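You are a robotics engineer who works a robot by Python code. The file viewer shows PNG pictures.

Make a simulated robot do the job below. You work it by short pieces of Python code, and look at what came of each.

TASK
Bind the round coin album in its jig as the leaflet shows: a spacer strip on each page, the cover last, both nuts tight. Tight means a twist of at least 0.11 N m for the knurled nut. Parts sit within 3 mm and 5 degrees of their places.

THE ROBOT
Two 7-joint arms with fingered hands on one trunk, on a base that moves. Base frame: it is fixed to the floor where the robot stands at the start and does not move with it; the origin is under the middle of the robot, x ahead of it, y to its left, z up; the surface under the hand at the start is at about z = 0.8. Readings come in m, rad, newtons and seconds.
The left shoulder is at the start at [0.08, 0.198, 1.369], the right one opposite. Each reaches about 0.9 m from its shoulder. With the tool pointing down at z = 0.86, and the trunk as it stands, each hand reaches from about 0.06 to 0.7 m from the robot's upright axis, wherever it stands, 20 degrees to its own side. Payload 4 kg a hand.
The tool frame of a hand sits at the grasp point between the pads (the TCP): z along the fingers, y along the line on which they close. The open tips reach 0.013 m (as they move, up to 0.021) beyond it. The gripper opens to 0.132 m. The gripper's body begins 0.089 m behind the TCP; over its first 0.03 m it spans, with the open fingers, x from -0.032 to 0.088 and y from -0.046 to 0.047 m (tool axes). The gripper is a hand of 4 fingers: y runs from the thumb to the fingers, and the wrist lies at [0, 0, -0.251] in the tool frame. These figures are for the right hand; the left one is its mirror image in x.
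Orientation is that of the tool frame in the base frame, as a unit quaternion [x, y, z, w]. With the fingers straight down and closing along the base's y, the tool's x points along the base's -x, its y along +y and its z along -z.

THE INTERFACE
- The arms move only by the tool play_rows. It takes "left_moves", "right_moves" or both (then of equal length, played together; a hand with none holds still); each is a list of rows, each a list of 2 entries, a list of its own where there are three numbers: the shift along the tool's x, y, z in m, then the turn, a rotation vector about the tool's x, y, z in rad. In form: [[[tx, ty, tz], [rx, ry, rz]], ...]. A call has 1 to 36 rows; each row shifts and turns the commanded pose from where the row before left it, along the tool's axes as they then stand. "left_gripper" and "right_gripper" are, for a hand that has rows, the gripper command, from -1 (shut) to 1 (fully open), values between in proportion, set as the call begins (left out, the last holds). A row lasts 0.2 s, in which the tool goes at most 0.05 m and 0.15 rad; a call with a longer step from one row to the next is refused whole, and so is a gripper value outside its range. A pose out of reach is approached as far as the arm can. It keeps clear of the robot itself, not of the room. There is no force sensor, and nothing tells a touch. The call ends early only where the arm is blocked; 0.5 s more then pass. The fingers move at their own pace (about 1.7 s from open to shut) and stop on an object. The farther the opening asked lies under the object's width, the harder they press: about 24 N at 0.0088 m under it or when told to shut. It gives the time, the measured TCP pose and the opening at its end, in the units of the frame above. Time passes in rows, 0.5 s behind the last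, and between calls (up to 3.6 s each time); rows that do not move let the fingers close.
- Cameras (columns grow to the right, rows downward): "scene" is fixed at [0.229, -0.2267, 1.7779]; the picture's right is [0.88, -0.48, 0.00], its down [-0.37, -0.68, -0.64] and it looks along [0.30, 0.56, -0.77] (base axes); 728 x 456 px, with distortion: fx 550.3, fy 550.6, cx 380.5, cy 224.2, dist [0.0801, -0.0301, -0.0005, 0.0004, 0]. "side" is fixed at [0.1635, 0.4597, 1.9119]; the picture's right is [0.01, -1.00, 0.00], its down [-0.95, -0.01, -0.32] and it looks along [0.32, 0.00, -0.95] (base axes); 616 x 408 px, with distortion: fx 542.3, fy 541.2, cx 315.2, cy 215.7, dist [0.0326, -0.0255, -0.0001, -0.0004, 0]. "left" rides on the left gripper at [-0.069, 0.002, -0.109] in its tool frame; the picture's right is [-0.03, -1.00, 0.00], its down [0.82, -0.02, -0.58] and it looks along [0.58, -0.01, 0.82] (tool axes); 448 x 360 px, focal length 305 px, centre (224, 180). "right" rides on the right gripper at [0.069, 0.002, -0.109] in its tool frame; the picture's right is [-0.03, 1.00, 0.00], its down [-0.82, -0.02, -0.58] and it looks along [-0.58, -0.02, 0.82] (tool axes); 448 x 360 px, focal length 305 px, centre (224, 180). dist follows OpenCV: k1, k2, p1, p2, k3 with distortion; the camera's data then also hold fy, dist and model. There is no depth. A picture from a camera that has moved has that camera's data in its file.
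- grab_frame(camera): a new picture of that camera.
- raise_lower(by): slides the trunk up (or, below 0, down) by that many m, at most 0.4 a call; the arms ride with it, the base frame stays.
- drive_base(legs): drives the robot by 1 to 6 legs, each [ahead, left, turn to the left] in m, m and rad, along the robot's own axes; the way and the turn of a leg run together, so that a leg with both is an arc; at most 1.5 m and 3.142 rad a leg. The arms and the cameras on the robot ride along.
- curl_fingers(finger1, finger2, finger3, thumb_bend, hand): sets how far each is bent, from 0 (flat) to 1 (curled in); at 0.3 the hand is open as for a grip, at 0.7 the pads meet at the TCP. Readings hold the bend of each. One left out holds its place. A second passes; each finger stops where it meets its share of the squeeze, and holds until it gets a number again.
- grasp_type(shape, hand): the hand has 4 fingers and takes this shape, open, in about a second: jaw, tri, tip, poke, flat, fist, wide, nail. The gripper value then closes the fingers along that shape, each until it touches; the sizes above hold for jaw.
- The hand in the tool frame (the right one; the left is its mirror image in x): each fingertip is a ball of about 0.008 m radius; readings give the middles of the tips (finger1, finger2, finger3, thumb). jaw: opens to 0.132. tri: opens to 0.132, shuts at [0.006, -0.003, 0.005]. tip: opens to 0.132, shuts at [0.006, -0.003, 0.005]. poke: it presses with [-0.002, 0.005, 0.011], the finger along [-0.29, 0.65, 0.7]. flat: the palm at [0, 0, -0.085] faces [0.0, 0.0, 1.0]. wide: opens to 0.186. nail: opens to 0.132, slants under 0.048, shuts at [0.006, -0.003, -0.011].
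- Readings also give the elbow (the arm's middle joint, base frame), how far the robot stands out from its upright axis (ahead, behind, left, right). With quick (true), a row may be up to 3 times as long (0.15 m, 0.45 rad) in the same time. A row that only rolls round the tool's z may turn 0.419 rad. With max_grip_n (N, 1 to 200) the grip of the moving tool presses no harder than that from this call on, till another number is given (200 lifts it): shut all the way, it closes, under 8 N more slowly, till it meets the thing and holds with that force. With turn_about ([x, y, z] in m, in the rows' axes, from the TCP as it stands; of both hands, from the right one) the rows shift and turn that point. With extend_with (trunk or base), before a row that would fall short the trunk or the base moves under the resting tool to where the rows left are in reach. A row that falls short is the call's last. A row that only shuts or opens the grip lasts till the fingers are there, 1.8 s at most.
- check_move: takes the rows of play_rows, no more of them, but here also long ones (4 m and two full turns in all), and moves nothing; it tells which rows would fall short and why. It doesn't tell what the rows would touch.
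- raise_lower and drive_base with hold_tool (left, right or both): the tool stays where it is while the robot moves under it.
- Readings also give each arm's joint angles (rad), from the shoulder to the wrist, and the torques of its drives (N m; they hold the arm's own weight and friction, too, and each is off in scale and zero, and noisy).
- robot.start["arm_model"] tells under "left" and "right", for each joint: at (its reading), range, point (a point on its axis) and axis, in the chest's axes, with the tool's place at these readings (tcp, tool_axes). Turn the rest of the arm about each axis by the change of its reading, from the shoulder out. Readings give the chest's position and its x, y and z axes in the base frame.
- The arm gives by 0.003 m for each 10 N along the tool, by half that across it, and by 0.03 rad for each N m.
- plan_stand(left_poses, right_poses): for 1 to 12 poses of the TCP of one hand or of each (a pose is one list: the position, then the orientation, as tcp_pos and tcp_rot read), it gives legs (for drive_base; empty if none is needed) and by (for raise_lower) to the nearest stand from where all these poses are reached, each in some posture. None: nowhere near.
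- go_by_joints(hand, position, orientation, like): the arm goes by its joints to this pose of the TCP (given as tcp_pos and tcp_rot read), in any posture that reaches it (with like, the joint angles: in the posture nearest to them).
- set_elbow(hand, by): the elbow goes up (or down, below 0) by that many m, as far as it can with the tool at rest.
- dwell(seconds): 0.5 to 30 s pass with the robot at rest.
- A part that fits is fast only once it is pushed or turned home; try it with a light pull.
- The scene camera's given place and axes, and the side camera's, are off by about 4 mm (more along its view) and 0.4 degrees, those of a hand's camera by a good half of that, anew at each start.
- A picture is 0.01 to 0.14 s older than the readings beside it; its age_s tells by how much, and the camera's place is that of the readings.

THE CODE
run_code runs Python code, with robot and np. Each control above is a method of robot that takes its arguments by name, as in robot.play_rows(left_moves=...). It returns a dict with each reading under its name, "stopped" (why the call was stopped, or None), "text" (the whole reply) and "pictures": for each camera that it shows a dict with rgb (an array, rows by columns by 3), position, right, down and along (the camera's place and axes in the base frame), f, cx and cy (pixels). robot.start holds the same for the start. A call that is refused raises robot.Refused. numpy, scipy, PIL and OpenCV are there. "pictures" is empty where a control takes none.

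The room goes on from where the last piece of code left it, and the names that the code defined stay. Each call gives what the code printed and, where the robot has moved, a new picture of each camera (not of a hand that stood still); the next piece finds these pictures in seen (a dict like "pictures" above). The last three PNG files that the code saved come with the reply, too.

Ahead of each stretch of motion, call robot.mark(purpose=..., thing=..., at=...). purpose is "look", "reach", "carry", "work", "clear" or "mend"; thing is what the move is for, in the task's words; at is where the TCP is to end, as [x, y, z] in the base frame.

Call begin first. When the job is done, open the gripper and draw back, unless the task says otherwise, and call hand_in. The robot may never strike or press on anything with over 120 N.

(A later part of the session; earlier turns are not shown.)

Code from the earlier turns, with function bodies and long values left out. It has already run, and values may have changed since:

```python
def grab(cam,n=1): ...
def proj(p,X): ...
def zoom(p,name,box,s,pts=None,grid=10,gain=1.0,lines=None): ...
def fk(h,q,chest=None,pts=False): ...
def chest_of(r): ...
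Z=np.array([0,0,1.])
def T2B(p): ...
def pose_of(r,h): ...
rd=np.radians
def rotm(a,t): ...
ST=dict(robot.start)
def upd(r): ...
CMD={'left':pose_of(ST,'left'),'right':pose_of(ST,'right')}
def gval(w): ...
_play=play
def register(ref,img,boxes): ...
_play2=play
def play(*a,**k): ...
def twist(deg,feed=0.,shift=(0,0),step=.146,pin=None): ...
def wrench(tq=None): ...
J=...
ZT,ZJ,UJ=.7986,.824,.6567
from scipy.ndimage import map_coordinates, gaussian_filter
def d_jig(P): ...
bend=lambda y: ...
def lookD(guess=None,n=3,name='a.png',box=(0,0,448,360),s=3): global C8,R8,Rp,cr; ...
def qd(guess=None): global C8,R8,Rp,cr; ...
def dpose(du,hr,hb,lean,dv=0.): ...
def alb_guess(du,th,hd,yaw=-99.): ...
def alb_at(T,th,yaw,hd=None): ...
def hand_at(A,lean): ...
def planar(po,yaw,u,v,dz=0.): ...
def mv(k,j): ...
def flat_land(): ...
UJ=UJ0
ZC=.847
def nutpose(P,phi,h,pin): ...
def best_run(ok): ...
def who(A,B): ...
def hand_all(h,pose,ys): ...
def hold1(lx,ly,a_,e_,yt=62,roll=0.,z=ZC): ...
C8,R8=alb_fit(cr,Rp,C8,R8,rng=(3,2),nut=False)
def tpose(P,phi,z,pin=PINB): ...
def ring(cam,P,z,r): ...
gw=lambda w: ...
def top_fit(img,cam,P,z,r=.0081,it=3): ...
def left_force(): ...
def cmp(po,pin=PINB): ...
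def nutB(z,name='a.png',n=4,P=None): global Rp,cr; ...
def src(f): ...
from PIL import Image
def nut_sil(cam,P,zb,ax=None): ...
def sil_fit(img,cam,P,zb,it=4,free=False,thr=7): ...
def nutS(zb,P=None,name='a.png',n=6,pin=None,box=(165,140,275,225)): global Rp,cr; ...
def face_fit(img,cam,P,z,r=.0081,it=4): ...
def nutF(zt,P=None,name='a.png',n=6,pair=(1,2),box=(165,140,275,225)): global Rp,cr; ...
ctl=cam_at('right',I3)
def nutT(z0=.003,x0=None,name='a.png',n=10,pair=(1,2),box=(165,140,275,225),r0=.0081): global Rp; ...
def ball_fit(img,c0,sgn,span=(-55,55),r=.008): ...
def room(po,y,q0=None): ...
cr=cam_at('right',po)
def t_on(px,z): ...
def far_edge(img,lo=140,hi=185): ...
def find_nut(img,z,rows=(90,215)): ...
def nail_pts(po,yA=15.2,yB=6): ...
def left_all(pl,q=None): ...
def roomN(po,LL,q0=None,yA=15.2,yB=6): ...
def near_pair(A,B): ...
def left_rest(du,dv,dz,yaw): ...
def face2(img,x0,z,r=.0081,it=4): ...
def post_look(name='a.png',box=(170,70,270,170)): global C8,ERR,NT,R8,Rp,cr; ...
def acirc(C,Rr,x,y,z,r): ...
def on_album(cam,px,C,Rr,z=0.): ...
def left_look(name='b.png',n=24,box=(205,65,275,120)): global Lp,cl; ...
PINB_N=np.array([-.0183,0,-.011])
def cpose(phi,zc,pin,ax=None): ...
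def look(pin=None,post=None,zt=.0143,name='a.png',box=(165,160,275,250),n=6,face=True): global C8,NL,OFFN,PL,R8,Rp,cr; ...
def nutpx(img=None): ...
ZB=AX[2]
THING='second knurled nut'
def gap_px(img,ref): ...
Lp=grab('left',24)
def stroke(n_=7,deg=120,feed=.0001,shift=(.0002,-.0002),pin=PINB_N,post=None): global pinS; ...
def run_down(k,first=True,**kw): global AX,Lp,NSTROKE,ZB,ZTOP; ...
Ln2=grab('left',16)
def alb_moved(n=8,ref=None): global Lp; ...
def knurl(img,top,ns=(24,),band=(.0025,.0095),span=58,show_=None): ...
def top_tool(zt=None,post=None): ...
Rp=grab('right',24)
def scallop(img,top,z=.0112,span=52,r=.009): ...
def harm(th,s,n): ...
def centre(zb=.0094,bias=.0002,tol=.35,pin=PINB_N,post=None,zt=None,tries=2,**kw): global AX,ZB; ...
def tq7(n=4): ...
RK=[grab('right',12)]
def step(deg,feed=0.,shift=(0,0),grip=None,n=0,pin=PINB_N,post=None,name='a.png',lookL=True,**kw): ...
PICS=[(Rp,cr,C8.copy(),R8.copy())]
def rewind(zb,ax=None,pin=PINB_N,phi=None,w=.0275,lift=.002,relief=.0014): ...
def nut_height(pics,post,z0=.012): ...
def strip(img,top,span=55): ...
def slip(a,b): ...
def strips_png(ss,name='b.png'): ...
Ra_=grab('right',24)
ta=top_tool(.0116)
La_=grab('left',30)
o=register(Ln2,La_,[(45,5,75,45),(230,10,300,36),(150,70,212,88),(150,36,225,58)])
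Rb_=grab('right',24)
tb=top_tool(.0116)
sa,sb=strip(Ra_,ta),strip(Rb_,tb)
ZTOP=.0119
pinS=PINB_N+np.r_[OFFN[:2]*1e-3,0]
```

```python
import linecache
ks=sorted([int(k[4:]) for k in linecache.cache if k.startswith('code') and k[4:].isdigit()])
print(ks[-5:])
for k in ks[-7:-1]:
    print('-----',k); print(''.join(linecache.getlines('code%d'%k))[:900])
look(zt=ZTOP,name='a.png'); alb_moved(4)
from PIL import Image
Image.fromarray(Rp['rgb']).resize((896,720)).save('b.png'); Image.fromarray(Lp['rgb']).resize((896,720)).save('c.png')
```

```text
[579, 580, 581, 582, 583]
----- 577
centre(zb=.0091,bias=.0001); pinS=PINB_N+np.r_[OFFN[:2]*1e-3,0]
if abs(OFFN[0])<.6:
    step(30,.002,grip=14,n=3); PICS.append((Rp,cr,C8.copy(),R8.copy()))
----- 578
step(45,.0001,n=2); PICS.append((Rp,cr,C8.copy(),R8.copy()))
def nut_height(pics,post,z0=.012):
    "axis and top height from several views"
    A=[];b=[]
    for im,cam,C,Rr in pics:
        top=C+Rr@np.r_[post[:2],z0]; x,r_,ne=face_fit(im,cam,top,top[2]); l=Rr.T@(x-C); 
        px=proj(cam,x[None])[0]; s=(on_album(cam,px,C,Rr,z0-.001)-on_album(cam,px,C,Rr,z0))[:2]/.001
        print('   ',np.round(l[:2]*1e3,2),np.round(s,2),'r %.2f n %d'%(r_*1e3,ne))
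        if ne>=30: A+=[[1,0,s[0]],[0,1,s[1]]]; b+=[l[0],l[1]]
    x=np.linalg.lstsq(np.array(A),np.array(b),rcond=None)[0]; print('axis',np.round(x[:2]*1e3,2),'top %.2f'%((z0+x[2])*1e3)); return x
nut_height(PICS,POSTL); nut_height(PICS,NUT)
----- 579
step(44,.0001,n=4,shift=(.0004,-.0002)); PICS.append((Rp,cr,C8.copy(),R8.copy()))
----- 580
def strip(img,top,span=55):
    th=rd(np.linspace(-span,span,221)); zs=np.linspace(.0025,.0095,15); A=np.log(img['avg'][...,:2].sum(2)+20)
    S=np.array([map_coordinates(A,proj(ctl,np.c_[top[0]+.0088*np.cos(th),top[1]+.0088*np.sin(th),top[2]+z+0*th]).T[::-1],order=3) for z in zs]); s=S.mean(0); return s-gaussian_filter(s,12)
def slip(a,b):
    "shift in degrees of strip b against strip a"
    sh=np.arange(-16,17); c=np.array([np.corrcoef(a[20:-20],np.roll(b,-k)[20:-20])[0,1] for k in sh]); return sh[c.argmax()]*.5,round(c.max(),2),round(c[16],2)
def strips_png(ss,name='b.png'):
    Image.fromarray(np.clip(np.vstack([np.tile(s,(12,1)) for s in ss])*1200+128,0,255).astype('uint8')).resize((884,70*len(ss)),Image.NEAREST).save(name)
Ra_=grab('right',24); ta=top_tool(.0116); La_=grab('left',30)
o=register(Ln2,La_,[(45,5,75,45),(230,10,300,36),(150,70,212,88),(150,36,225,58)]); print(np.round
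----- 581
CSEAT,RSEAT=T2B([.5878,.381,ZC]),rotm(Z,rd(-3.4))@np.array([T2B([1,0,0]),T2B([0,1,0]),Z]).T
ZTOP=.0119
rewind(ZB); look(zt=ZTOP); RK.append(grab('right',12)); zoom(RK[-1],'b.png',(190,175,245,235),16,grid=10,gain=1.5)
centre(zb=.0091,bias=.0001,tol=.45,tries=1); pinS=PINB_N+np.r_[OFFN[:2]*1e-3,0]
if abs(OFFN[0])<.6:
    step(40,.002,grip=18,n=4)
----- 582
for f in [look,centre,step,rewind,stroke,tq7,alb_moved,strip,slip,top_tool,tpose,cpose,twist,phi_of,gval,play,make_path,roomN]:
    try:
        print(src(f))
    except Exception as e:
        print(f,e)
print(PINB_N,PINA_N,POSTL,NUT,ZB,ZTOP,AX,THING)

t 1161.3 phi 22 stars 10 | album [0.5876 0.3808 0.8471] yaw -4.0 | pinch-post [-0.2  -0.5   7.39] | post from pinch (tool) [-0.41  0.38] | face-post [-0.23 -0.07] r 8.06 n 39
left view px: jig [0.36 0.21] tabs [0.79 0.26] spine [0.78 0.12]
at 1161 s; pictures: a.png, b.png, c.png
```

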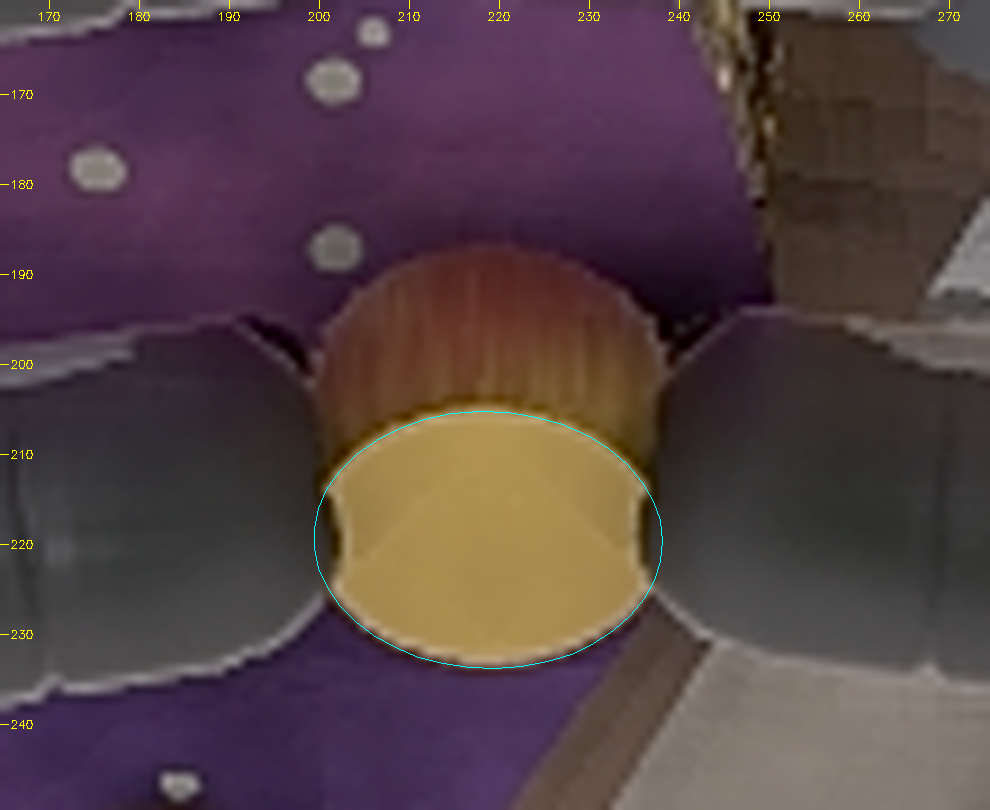

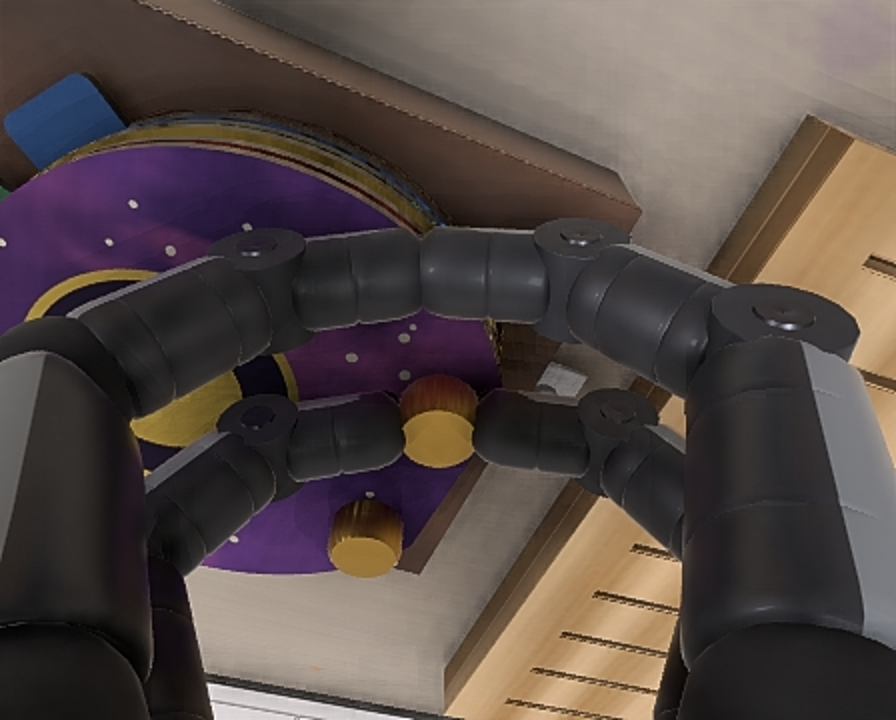

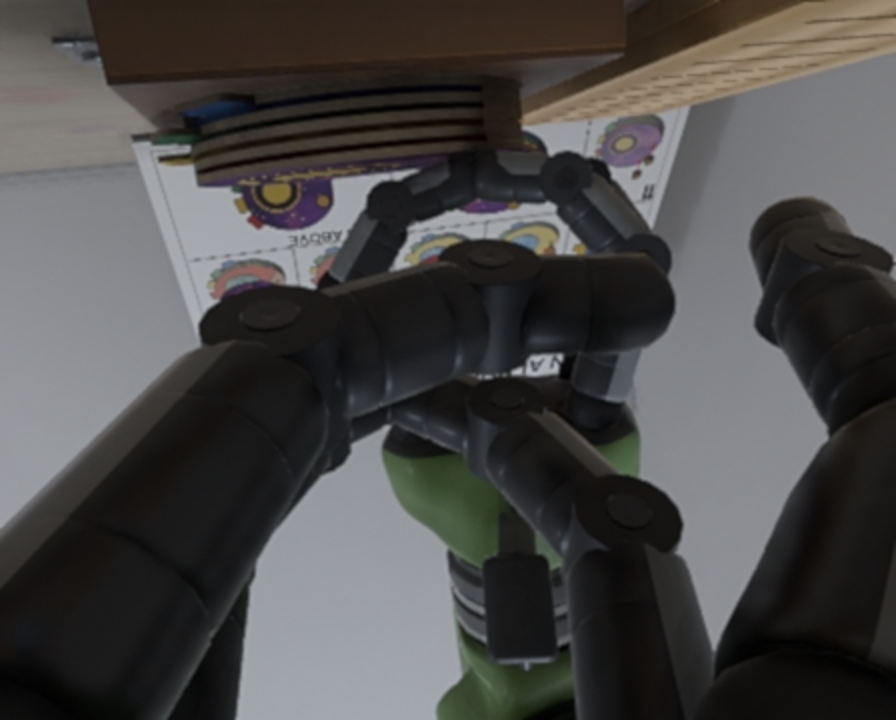

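```python
Ra_=grab('right',20); ta=top_tool(.0116); sa=strip(Ra_,ta)
step(24,0.,n=6)
Rb_=grab('right',20); tb=top_tool(.0116); sb=strip(Rb_,tb); print(slip(sa,sb)); strips_png([sa,sb])
```

```text
right n 3 err mm [-5.   0.4  1.5] mrad [-5. -9.  5.] w 0.004 q [-0.449, -0.421, 1.527, 0.578, 0.689, -2.072, -0.047] t 1162.3
tips [[2.4, -11.6], [13.7, -11.0], [-13.9, -11.4], [-6.7, -12.2]]
q7 torque [0.17 0.25 0.27 0.06 0.16 0.13 0.11] mean 0.164 others [ 1.16 12.44 14.39 10.42 -0.58 -0.11]
t 1165.3 phi -2 stars 7 | album [0.5858 0.3815 0.8472] yaw -4.3 | pinch-post [-1.63 -0.46  7.1 ] | post from pinch (tool) [-1.67  0.41] | face-post [-0.32 -0.06] r 8.02 n 41
left view px: jig [ 0.6  -0.16] tabs [ 0.82 -0.1 ] spine [ 0.43 -0.09]
(np.float64(8.0), np.float64(0.4), np.float64(-0.4))
at 1165 s; pictures: scene, right, side, a.png, b.png
```

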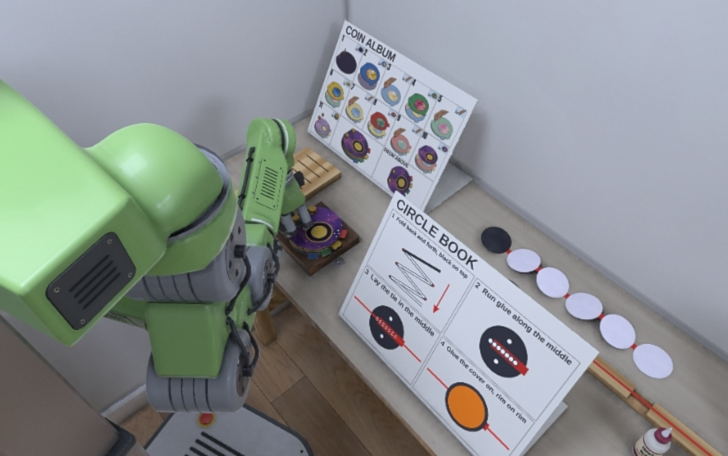

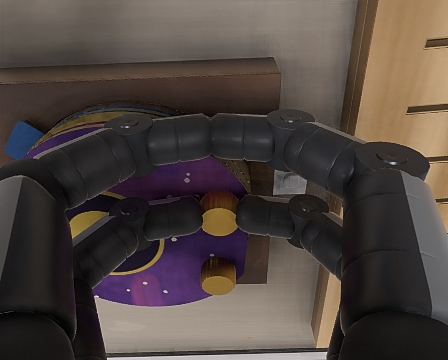

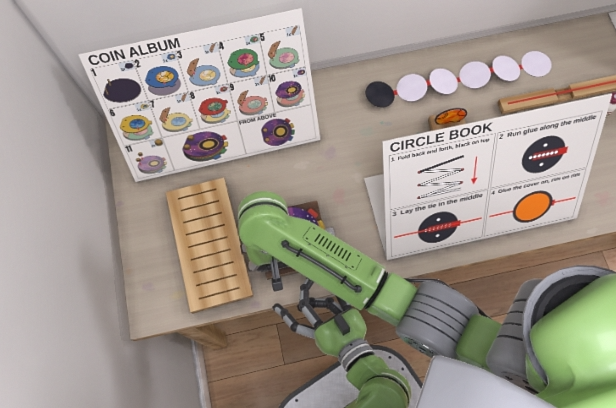

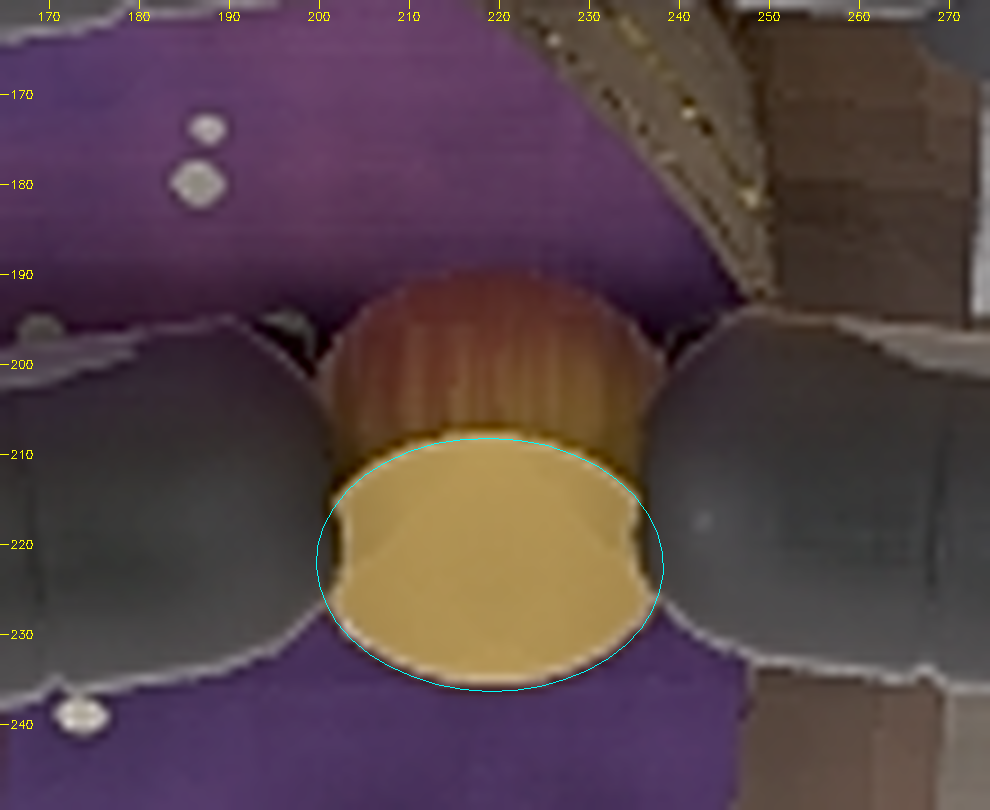

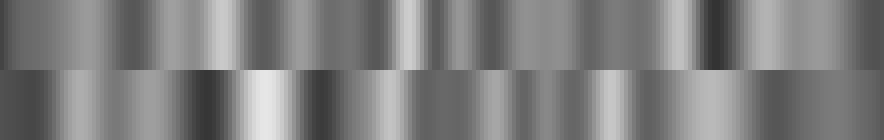

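```python
def slipw(a,b,m=70):
    sh=np.arange(-m,m+1); c=[]
    for k in sh:
        x,y=(a[:len(a)-k],b[k:]) if k>=0 else (a[-k:],b[:len(b)+k]); c.append(np.corrcoef(x[8:-8],y[8:-8])[0,1])
    c=np.array(c); return sh[c.argmax()]*.5,round(c.max(),2),round(c[m],2)
print(slipw(sa,sb))
m1=tq7(14)
print(ST['text'][:2500] if 'text' in ST else ST.keys())
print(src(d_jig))
print(CMD['right'][0],pose_of(ST,'right')[0])
```

```text
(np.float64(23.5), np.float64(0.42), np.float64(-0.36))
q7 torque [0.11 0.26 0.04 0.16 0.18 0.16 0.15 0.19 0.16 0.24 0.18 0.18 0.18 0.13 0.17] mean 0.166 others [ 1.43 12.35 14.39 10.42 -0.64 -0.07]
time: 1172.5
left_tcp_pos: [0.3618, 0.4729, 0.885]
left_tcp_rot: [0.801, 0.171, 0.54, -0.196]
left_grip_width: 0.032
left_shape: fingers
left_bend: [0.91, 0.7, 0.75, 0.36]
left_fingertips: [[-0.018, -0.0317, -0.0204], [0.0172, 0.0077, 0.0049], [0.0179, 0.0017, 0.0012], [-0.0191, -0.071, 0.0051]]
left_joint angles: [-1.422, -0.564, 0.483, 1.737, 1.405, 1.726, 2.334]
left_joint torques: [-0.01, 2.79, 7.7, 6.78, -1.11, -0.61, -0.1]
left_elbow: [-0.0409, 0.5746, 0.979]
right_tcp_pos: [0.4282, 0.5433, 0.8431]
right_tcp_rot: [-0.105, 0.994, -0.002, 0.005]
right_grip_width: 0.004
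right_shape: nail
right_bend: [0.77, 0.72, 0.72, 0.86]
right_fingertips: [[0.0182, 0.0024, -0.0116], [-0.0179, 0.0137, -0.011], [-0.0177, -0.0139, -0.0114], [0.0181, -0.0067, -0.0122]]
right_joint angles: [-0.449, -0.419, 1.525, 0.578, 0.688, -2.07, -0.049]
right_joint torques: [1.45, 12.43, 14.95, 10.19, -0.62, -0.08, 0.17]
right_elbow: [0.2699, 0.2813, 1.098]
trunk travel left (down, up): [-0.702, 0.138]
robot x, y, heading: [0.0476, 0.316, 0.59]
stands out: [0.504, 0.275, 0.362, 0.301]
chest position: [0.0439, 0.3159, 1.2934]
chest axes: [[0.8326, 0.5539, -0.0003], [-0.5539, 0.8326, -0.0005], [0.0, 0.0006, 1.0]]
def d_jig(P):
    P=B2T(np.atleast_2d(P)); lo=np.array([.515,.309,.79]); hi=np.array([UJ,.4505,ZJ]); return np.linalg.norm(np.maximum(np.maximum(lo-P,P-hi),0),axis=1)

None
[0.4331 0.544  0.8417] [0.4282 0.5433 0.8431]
at 1172 s; pictures: scene, side
```

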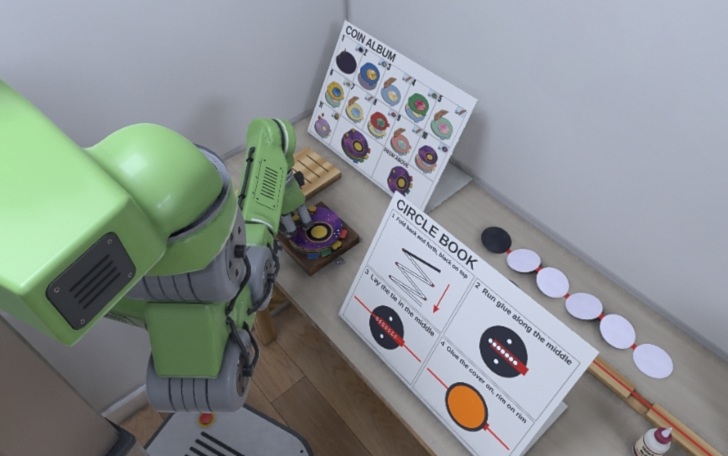

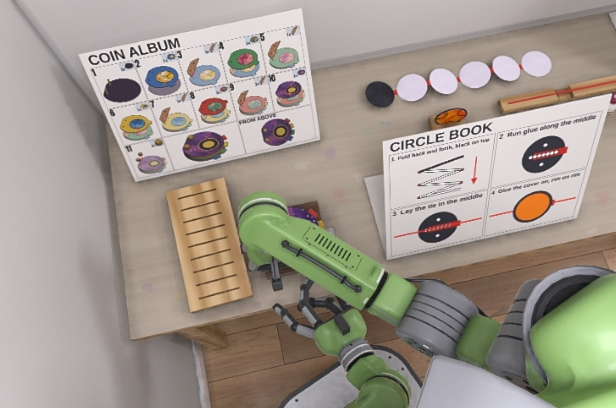

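```python
import types,time
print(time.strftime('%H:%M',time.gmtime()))
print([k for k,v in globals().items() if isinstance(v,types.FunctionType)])
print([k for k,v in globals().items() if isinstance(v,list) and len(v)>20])
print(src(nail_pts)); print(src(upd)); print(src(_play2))
look(zt=ZTOP)
J=[proj(cr,T2B(np.array([[.515,.309,ZJ],[UJ,.309,ZJ],[UJ,.4505,ZJ],[.515,.4505,ZJ],[.515,.309,ZJ]])))]
zoom(Rp,'b.png',(0,30,330,330),3,grid=20,gain=1.6,lines=J); print(UJ,ZJ)
```

```text
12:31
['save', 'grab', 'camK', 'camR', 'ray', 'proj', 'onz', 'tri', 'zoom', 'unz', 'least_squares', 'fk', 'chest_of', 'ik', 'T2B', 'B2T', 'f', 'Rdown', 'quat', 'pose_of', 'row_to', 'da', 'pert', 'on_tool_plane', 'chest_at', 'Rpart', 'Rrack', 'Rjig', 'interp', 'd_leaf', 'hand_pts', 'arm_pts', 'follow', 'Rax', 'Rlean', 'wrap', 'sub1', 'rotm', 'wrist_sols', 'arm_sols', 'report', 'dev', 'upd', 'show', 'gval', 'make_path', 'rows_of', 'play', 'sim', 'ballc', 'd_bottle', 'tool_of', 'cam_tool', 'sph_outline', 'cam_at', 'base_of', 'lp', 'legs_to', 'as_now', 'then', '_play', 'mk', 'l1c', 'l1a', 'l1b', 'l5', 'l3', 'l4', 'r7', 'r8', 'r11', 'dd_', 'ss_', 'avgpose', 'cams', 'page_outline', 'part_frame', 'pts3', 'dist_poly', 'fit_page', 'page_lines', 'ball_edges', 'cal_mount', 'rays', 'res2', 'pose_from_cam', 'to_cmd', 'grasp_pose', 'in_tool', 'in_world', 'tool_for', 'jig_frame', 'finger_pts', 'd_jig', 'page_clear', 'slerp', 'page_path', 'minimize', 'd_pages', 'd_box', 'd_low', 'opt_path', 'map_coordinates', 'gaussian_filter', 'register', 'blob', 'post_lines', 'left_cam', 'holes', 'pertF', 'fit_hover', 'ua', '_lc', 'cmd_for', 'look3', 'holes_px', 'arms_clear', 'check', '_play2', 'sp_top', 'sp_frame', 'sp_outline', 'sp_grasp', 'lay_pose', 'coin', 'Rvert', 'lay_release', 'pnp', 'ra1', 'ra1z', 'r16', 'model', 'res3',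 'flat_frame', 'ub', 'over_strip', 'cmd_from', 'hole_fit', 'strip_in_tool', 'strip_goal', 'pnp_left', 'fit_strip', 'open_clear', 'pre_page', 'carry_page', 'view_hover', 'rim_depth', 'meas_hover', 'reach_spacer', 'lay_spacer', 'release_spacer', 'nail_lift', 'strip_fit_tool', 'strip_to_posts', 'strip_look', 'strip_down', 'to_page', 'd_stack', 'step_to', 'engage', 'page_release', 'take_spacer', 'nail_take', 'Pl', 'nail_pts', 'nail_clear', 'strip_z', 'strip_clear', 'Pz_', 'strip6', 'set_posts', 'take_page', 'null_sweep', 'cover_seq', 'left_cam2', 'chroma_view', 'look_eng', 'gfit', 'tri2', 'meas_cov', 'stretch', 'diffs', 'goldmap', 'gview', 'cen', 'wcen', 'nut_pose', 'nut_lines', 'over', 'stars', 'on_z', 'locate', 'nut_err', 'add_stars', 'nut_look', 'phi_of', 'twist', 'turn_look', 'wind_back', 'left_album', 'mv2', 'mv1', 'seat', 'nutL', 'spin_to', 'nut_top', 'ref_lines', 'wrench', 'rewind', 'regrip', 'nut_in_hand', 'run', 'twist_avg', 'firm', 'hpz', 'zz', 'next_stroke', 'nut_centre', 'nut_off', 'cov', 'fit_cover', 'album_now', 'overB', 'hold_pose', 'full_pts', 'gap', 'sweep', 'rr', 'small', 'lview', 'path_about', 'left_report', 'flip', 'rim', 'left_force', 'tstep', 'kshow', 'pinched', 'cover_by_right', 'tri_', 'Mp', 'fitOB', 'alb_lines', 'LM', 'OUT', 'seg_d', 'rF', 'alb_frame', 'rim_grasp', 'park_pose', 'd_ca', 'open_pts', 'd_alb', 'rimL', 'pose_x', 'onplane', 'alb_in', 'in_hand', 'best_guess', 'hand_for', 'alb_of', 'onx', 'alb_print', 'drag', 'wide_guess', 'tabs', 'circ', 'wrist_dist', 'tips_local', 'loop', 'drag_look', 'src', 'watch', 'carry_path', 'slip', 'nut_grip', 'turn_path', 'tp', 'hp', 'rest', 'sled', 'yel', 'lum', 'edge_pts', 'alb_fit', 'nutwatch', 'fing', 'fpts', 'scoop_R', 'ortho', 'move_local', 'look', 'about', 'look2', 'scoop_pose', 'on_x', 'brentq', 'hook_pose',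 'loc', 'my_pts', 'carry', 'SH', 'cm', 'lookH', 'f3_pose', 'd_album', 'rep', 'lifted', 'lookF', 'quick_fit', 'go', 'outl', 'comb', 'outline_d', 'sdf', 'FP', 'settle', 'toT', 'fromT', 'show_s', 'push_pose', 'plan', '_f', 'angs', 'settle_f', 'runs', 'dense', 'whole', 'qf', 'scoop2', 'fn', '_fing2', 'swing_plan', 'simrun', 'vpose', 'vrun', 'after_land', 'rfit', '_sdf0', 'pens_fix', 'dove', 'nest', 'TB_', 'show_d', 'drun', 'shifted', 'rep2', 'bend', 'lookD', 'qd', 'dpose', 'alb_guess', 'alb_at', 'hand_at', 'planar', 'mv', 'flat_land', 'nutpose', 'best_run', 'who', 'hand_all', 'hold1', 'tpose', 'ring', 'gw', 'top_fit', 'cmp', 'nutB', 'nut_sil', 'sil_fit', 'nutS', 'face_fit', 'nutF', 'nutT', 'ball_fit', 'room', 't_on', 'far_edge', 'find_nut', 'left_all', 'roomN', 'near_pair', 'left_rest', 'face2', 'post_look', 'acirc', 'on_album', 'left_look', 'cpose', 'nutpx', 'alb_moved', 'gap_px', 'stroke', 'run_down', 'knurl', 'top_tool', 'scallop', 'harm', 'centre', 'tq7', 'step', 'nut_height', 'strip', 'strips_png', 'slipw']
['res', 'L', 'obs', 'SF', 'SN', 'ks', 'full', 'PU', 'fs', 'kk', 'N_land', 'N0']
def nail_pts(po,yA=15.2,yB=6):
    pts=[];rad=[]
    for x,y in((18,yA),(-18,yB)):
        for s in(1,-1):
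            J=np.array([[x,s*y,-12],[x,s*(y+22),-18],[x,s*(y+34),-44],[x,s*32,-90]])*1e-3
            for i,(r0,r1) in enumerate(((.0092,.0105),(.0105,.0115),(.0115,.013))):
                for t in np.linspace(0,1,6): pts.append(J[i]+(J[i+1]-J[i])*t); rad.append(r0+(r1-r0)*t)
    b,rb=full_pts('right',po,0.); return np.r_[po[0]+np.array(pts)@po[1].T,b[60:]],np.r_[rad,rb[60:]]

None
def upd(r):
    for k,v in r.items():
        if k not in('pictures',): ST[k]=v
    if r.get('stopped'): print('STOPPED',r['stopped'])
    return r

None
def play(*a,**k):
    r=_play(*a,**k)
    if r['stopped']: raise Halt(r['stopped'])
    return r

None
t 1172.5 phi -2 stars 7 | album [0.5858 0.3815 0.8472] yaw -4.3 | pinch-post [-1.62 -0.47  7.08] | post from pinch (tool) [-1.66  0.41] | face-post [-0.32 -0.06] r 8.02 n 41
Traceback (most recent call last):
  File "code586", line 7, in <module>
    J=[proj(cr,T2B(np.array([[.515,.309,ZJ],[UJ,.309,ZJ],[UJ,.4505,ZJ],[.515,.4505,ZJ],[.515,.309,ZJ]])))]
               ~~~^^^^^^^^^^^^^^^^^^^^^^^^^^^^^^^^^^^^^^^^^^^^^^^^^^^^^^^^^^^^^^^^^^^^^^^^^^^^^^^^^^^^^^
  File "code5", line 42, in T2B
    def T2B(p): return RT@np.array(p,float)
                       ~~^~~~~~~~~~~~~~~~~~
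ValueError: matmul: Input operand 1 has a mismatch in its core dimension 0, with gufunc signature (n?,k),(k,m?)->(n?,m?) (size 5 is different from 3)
at 1172 s; pictures: a.png
```

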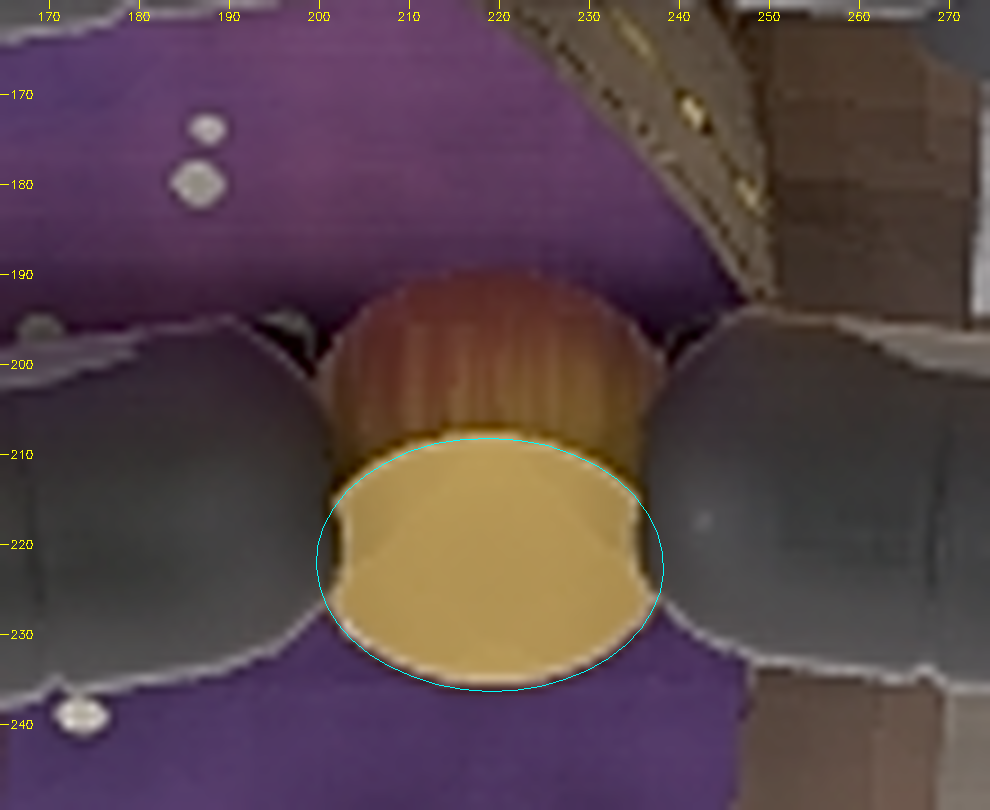

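```python
J=[proj(cr,np.array([T2B(x) for x in [[.515,.309,ZJ],[UJ,.309,ZJ],[UJ,.4505,ZJ],[.515,.4505,ZJ],[.515,.309,ZJ]]]))]
zoom(Rp,'b.png',(0,30,330,330),3,grid=20,gain=1.6,lines=J); print(UJ,ZJ)
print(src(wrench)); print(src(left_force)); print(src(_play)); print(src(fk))
```

```text
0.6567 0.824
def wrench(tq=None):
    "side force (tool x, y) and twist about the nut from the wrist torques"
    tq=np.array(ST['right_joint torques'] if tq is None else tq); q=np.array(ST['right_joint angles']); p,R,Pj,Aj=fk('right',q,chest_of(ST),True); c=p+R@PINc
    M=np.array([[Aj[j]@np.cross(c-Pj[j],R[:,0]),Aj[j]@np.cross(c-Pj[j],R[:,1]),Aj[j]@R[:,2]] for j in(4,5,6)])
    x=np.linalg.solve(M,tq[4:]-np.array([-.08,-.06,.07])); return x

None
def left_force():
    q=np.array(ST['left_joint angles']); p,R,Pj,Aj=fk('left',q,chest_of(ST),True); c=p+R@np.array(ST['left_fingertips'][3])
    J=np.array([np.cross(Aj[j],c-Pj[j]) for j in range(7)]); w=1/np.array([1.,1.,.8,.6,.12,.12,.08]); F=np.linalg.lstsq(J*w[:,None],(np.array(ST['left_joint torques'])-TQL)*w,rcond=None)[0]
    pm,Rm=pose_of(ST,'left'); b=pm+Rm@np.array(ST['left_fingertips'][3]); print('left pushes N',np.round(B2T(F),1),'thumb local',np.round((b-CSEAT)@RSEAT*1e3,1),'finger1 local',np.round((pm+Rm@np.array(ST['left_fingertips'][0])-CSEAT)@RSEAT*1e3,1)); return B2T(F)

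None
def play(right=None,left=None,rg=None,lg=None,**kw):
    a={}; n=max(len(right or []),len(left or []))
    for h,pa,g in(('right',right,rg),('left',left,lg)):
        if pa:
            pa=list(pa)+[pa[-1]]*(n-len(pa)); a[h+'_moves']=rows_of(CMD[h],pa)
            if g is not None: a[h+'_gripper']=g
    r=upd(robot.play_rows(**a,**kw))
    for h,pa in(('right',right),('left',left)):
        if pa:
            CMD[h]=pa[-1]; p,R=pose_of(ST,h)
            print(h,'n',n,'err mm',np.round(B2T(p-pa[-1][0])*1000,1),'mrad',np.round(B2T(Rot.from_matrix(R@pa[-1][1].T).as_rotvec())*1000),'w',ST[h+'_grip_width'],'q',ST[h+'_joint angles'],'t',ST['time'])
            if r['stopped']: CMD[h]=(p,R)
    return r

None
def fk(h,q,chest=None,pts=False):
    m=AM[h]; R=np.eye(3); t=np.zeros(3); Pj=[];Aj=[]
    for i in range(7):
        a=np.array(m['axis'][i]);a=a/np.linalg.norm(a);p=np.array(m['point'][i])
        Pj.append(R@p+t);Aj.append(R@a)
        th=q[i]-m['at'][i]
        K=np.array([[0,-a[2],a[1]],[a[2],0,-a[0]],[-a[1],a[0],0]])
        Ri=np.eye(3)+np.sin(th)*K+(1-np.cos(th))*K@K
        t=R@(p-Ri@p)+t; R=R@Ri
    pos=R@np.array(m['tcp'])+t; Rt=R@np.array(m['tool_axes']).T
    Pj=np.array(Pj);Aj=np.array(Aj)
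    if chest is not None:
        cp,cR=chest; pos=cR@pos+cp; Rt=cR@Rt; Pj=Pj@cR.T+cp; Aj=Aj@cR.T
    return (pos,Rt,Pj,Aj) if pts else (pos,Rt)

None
at 1172 s; pictures: b.png
```

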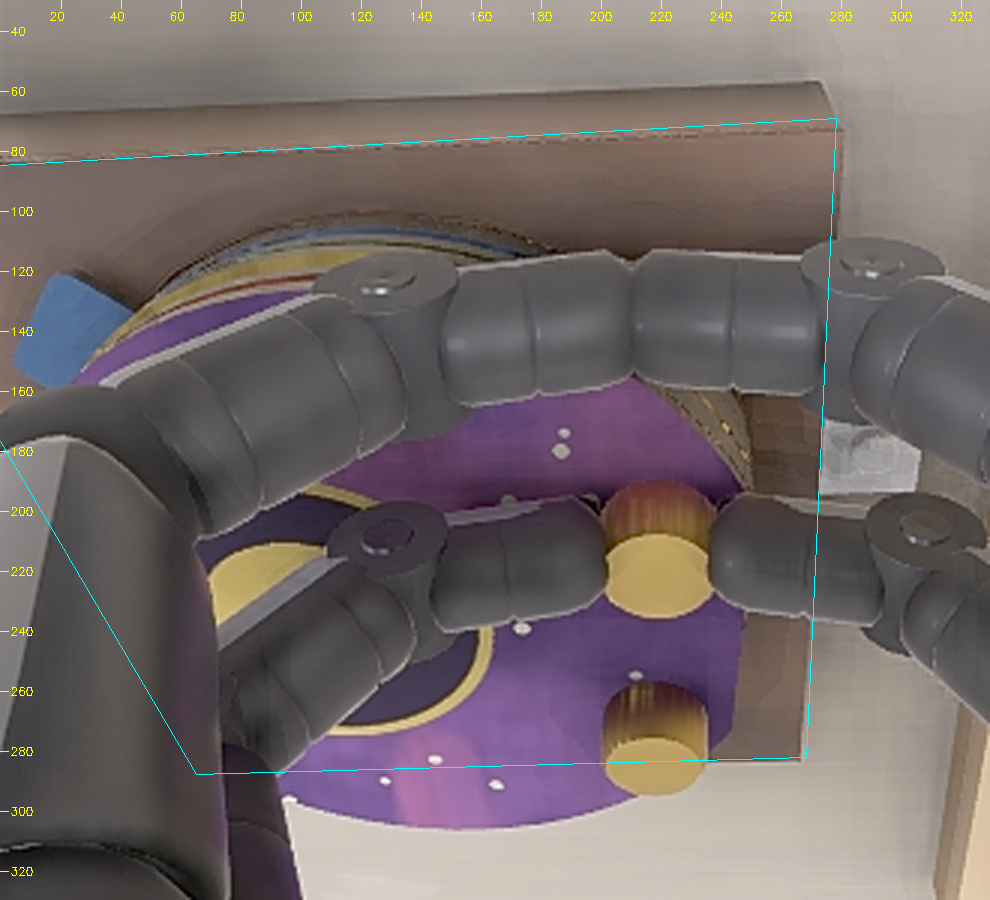

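```python
def wr(tq,pin,base=(-.08,-.06,.07)):
    q=np.array(ST['right_joint angles']); p,R,Pj,Aj=fk('right',q,chest_of(ST),True); c=p+R@pin
    M=np.array([[Aj[j]@np.cross(c-Pj[j],R[:,0]),Aj[j]@np.cross(c-Pj[j],R[:,1]),Aj[j]@R[:,2]] for j in(4,5,6)])
    Jz=np.array([Aj[j]@np.cross(c-Pj[j],R[:,2]) for j in range(7)])
    print('M',np.round(M,3).tolist(),'Jz',np.round(Jz,3))
    return np.linalg.solve(M,np.array(tq)[4:]-np.array(base))
print(wr(m1,PINB_N))
print(robot.start['text'][-3000:])
```

```text
M [[0.175, 0.165, -0.109], [-0.01, 0.199, 0.5], [0.0, -0.018, 1.0]] Jz [ 0.005 -0.417 -0.486 -0.32   0.013 -0.001  0.   ]
[-2.7676 -0.3922  0.0888]
time: 0.0
left_tcp_pos: [0.1715, 0.4743, 1.0218]
left_tcp_rot: [0.0, 1.0, -0.001, -0.001]
left_grip_width: 0.1319
left_shape: jaw
left_bend: [0.3, 0.3, 0.3, 0.3]
left_fingertips: [[-0.0185, 0.0743, 0.0058], [0.0183, 0.0739, 0.0044], [0.0181, -0.0744, 0.0056], [-0.0184, -0.0735, 0.0052]]
left_joint angles: [1.253, -0.911, 1.618, 1.353, 1.848, 2.859, 2.164]
left_joint torques: [-0.11, 4.29, 11.37, 6.2, 0.0, 0.01, -0.06]
left_elbow: [0.0813, 0.2008, 1.1613]
right_tcp_pos: [0.6342, 0.0513, 1.1122]
right_tcp_rot: [0.0, 1.0, -0.001, 0.0]
right_grip_width: 0.1319
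right_shape: jaw
right_bend: [0.3, 0.3, 0.3, 0.3]
right_fingertips: [[0.0176, 0.0731, 0.0059], [-0.0182, 0.0738, 0.0056], [-0.0181, -0.0739, 0.0042], [0.0181, -0.0736, 0.0046]]
right_joint angles: [-0.422, 0.99, 0.326, 0.684, 2.025, 2.663, 0.876]
right_joint torques: [-0.02, 26.93, 13.9, 9.6, -0.08, -0.08, -0.01]
right_elbow: [0.3658, -0.0705, 1.2694]
trunk travel left (down, up): [-0.779, 0.061]
robot x, y, heading: [0.0026, 0.0008, 0.002]
stands out: [0.694, 0.275, 0.558, 0.286]
chest position: [0.0029, 0.0018, 1.3692]
chest axes: [[1.0, 0.0, -0.0021], [0.0, 1.0, -0.0012], [0.0021, 0.0012, 1.0]]
at 1172 s; pictures: none, as the robot has not moved
```

```python
p,R=CMD['right']; po=pose_of(ST,'right'); e=po[1]@np.r_[OFFN[0]*1e-3-.0001,OFFN[1]*1e-3,0]
rows=[(p+Z*.0012,R),(p+Z*.0015,R),(p+Z*.0025,R),(p+e*.5+Z*.003,R),(p+e+Z*.003,R)]
robot.mark(purpose='reach',thing=THING,at=rows[-1][0].tolist())
play(right=rows,rg=gval(.0275),max_grip_n=20)
print(np.round(np.array(ST['right_fingertips'])*1e3,1).tolist()); m0=tq7(10); look(zt=ZTOP); alb_moved(4)
```

```text
right n 5 err mm [-3.2  0.2  1.5] mrad [-7. -9. -1.] w 0.0267 q [-0.445, -0.41, 1.529, 0.571, 0.695, -2.079, -0.044] t 1173.6
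[[17.7, 21.1, -10.9], [-18.3, 21.6, -9.6], [-18.3, -21.7, -10.1], [17.3, -22.0, -10.9]]
q7 torque [ 0.    0.18 -0.03  0.06  0.09  0.08  0.08  0.05  0.04  0.04  0.05] mean 0.058 others [ 0.28 11.25 14.21  9.81 -0.04 -0.1 ]
t 1178.7 phi -2 stars 8 | album [0.5867 0.3811 0.8473] yaw -4.2 | pinch-post [ 1.08 -0.01 10.08] | post from pinch (tool) [1.07 0.06] | face-post [-0.27  0.01] r 8.07 n 47
left view px: jig [0.45 0.3 ] tabs [0.84 0.1 ] spine [ 1.35 -0.04]
at 1179 s; pictures: scene, right, side, a.png
```

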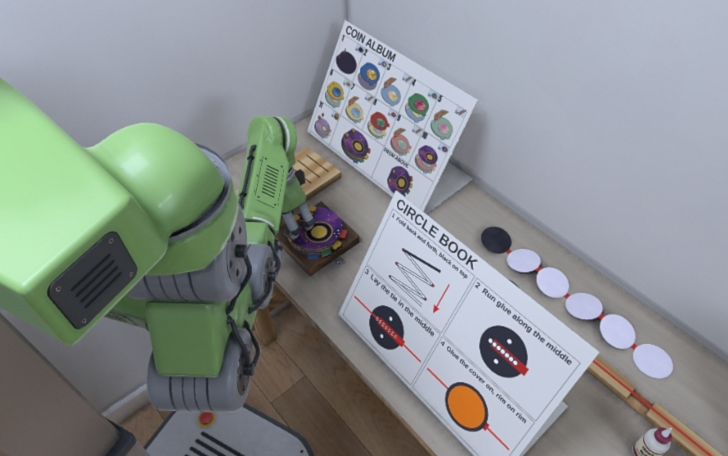

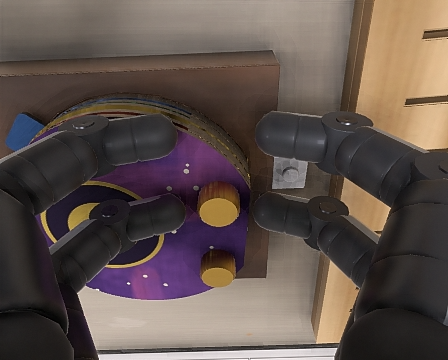

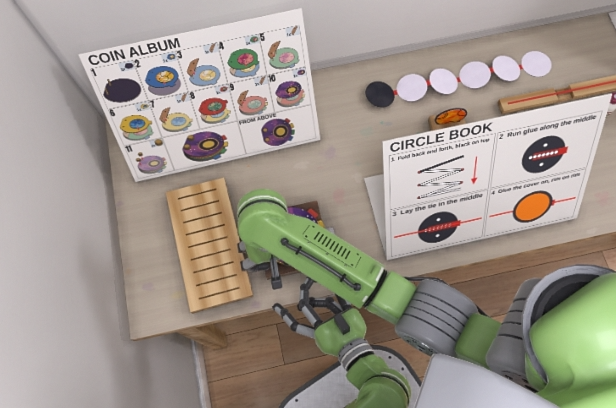

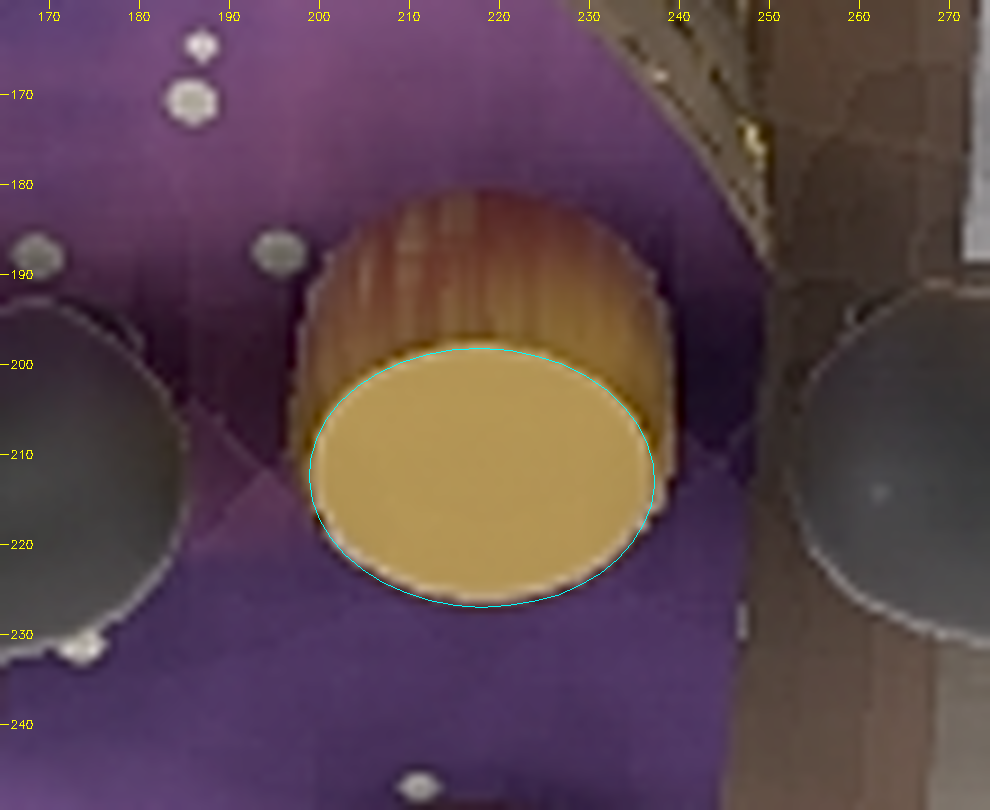

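```python
centre(zb=.0098,bias=.0002,tol=.35,tries=2); pinS=PINB_N+np.r_[OFFN[:2]*1e-3,0]
R0_=grab('right',20); t0_=top_tool(.0116); s0_=strip(R0_,t0_)
if abs(OFFN[0]-.2)<.5:
    step(16,.001,grip=30,n=10)
    R1_=grab('right',20); t1_=top_tool(.0116); s1_=strip(R1_,t1_); print(slipw(s0_,s1_)); strips_png([s0_,s1_])
```

```text
right n 1 err mm [-2.2 -0.1  1.7] mrad [-7. -9. -1.] w 0.0267 q [-0.445, -0.412, 1.531, 0.571, 0.695, -2.079, -0.044] t 1179.0
t 1179.0 phi -2 stars 8 | album [0.5867 0.3811 0.8473] yaw -4.2 | pinch-post [ 1.08 -0.02 10.08] | post from pinch (tool) [1.07 0.07] | face-post [-0.26  0.02] r 8.08 n 47
right n 1 err mm [-1.5  0.5  1.8] mrad [-7. -9. -1.] w 0.0267 q [-0.447, -0.412, 1.529, 0.571, 0.693, -2.077, -0.044] t 1179.4
t 1179.4 phi -2 stars 7 | album [0.5872 0.3814 0.8478] yaw -4.2 | pinch-post [0.48 0.31 9.39] | post from pinch (tool) [ 0.49 -0.29] | face-post [-0.28  0.02] r 8.08 n 47
right n 3 err mm [-2.5  0.4  1.5] mrad [-6. -5.  6.] w 0.0039 q [-0.454, -0.393, 1.548, 0.511, 0.681, -2.051, 0.223] t 1181.8
tips [[3.4, -11.9], [13.7, -12.1], [-15.0, -11.8], [-5.9, -12.1]]
q7 torque [0.18 0.07 0.19 0.24 0.2  0.11 0.2  0.18 0.15 0.21 0.17] mean 0.173 others [ 0.07 11.34 14.2   9.87  0.04 -0.15]
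t 1186.9 phi -18 stars 11 | album [0.5862 0.3816 0.8476] yaw -4.1 | pinch-post [0.61 0.03 8.14] | post from pinch (tool) [ 0.58 -0.17] | face-post [-0.22 -0.02] r 8.06 n 38
left view px: jig [0.38 0.34] tabs [0.77 0.31] spine [0.85 0.16]
(np.float64(-6.0), np.float64(0.69), np.float64(-0.64))
at 1187 s; pictures: scene, right, side, a.png, b.png
```

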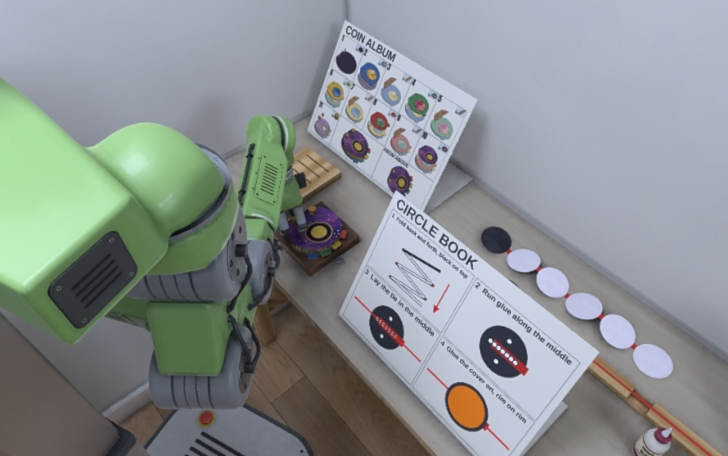

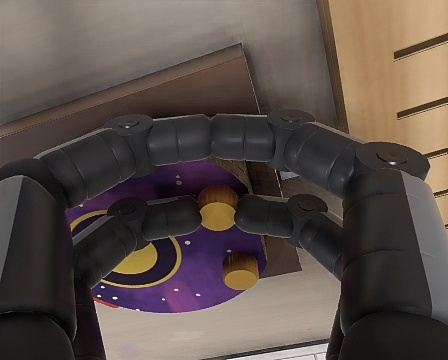

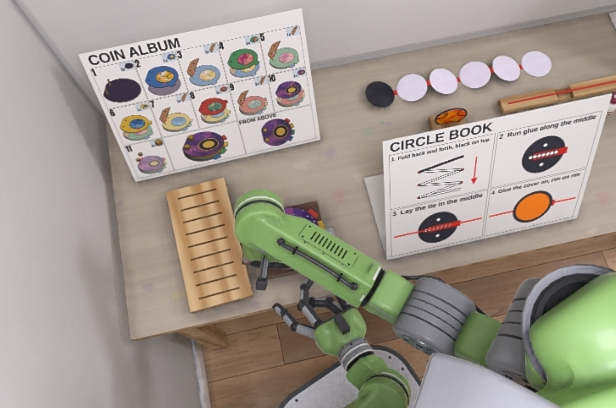

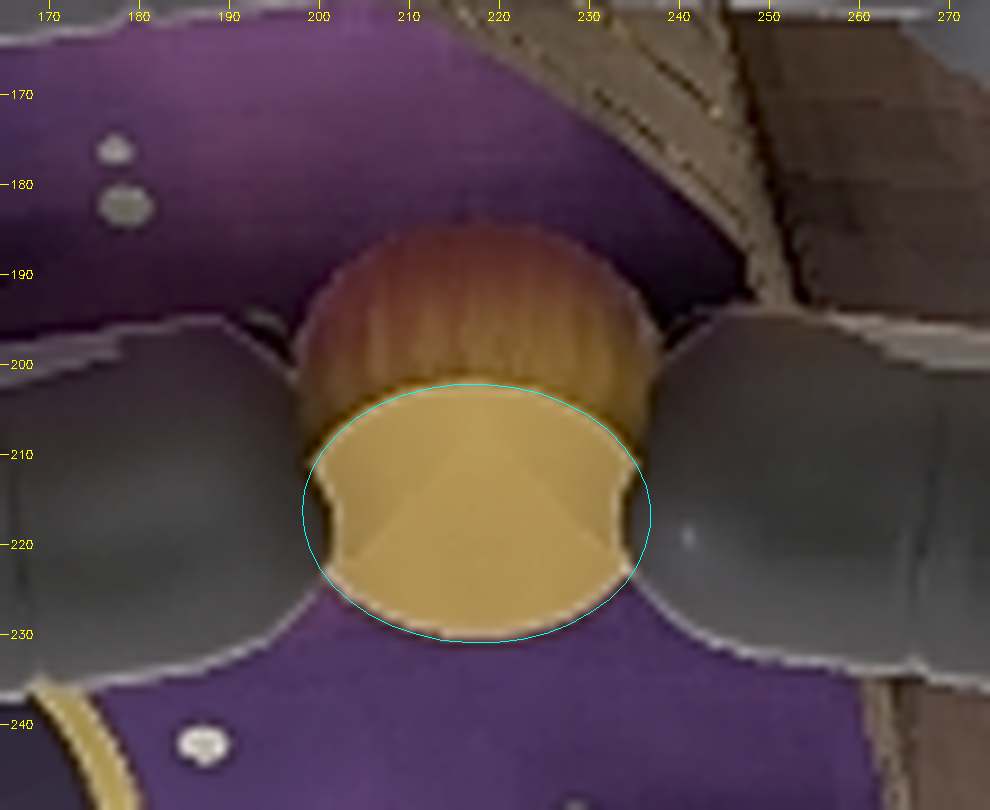

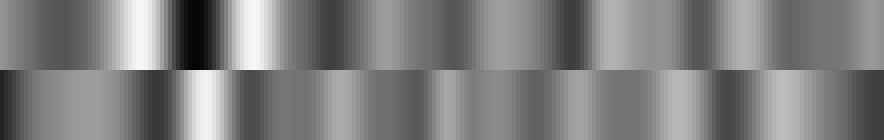

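```python
def small(deg=5,n=8,feed=0.,shift=(0,0),**kw):
    global s1_,t1_,R1_
    s0=s1_; step(deg,feed,shift=shift,n=n,**kw)
    R1_=grab('right',20); t1_=top_tool(.0116); s1_=strip(R1_,t1_); print('slip',slip(s0,s1_)); strips_png([s0,s1_])
small(5)
```

```text
right n 1 err mm [-3.3 -1.1  0.9] mrad [-6. -6.  7.] w 0.0039 q [-0.454, -0.389, 1.555, 0.496, 0.677, -2.042, 0.305] t 1187.5
tips [[3.4, -11.9], [13.7, -12.1], [-15.0, -11.8], [-5.9, -12.1]]
q7 torque [0.21 0.11 0.14 0.36 0.3  0.2  0.14 0.2  0.15] mean 0.201 others [-0.33 11.91 14.47 10.07  0.13 -0.03]
t 1191.5 phi -23 stars 9 | album [0.5852 0.38   0.8468] yaw -4.3 | pinch-post [ 0.61 -0.12  8.  ] | post from pinch (tool) [ 0.59 -0.08] | face-post [-0.38  0.02] r 8.00 n 39
left view px: jig [0.54 0.35] tabs [0.98 0.34] spine [1.09 0.09]
slip (np.float64(-0.5), np.float64(0.96), np.float64(0.92))
at 1192 s; pictures: scene, right, side, a.png, b.png
```

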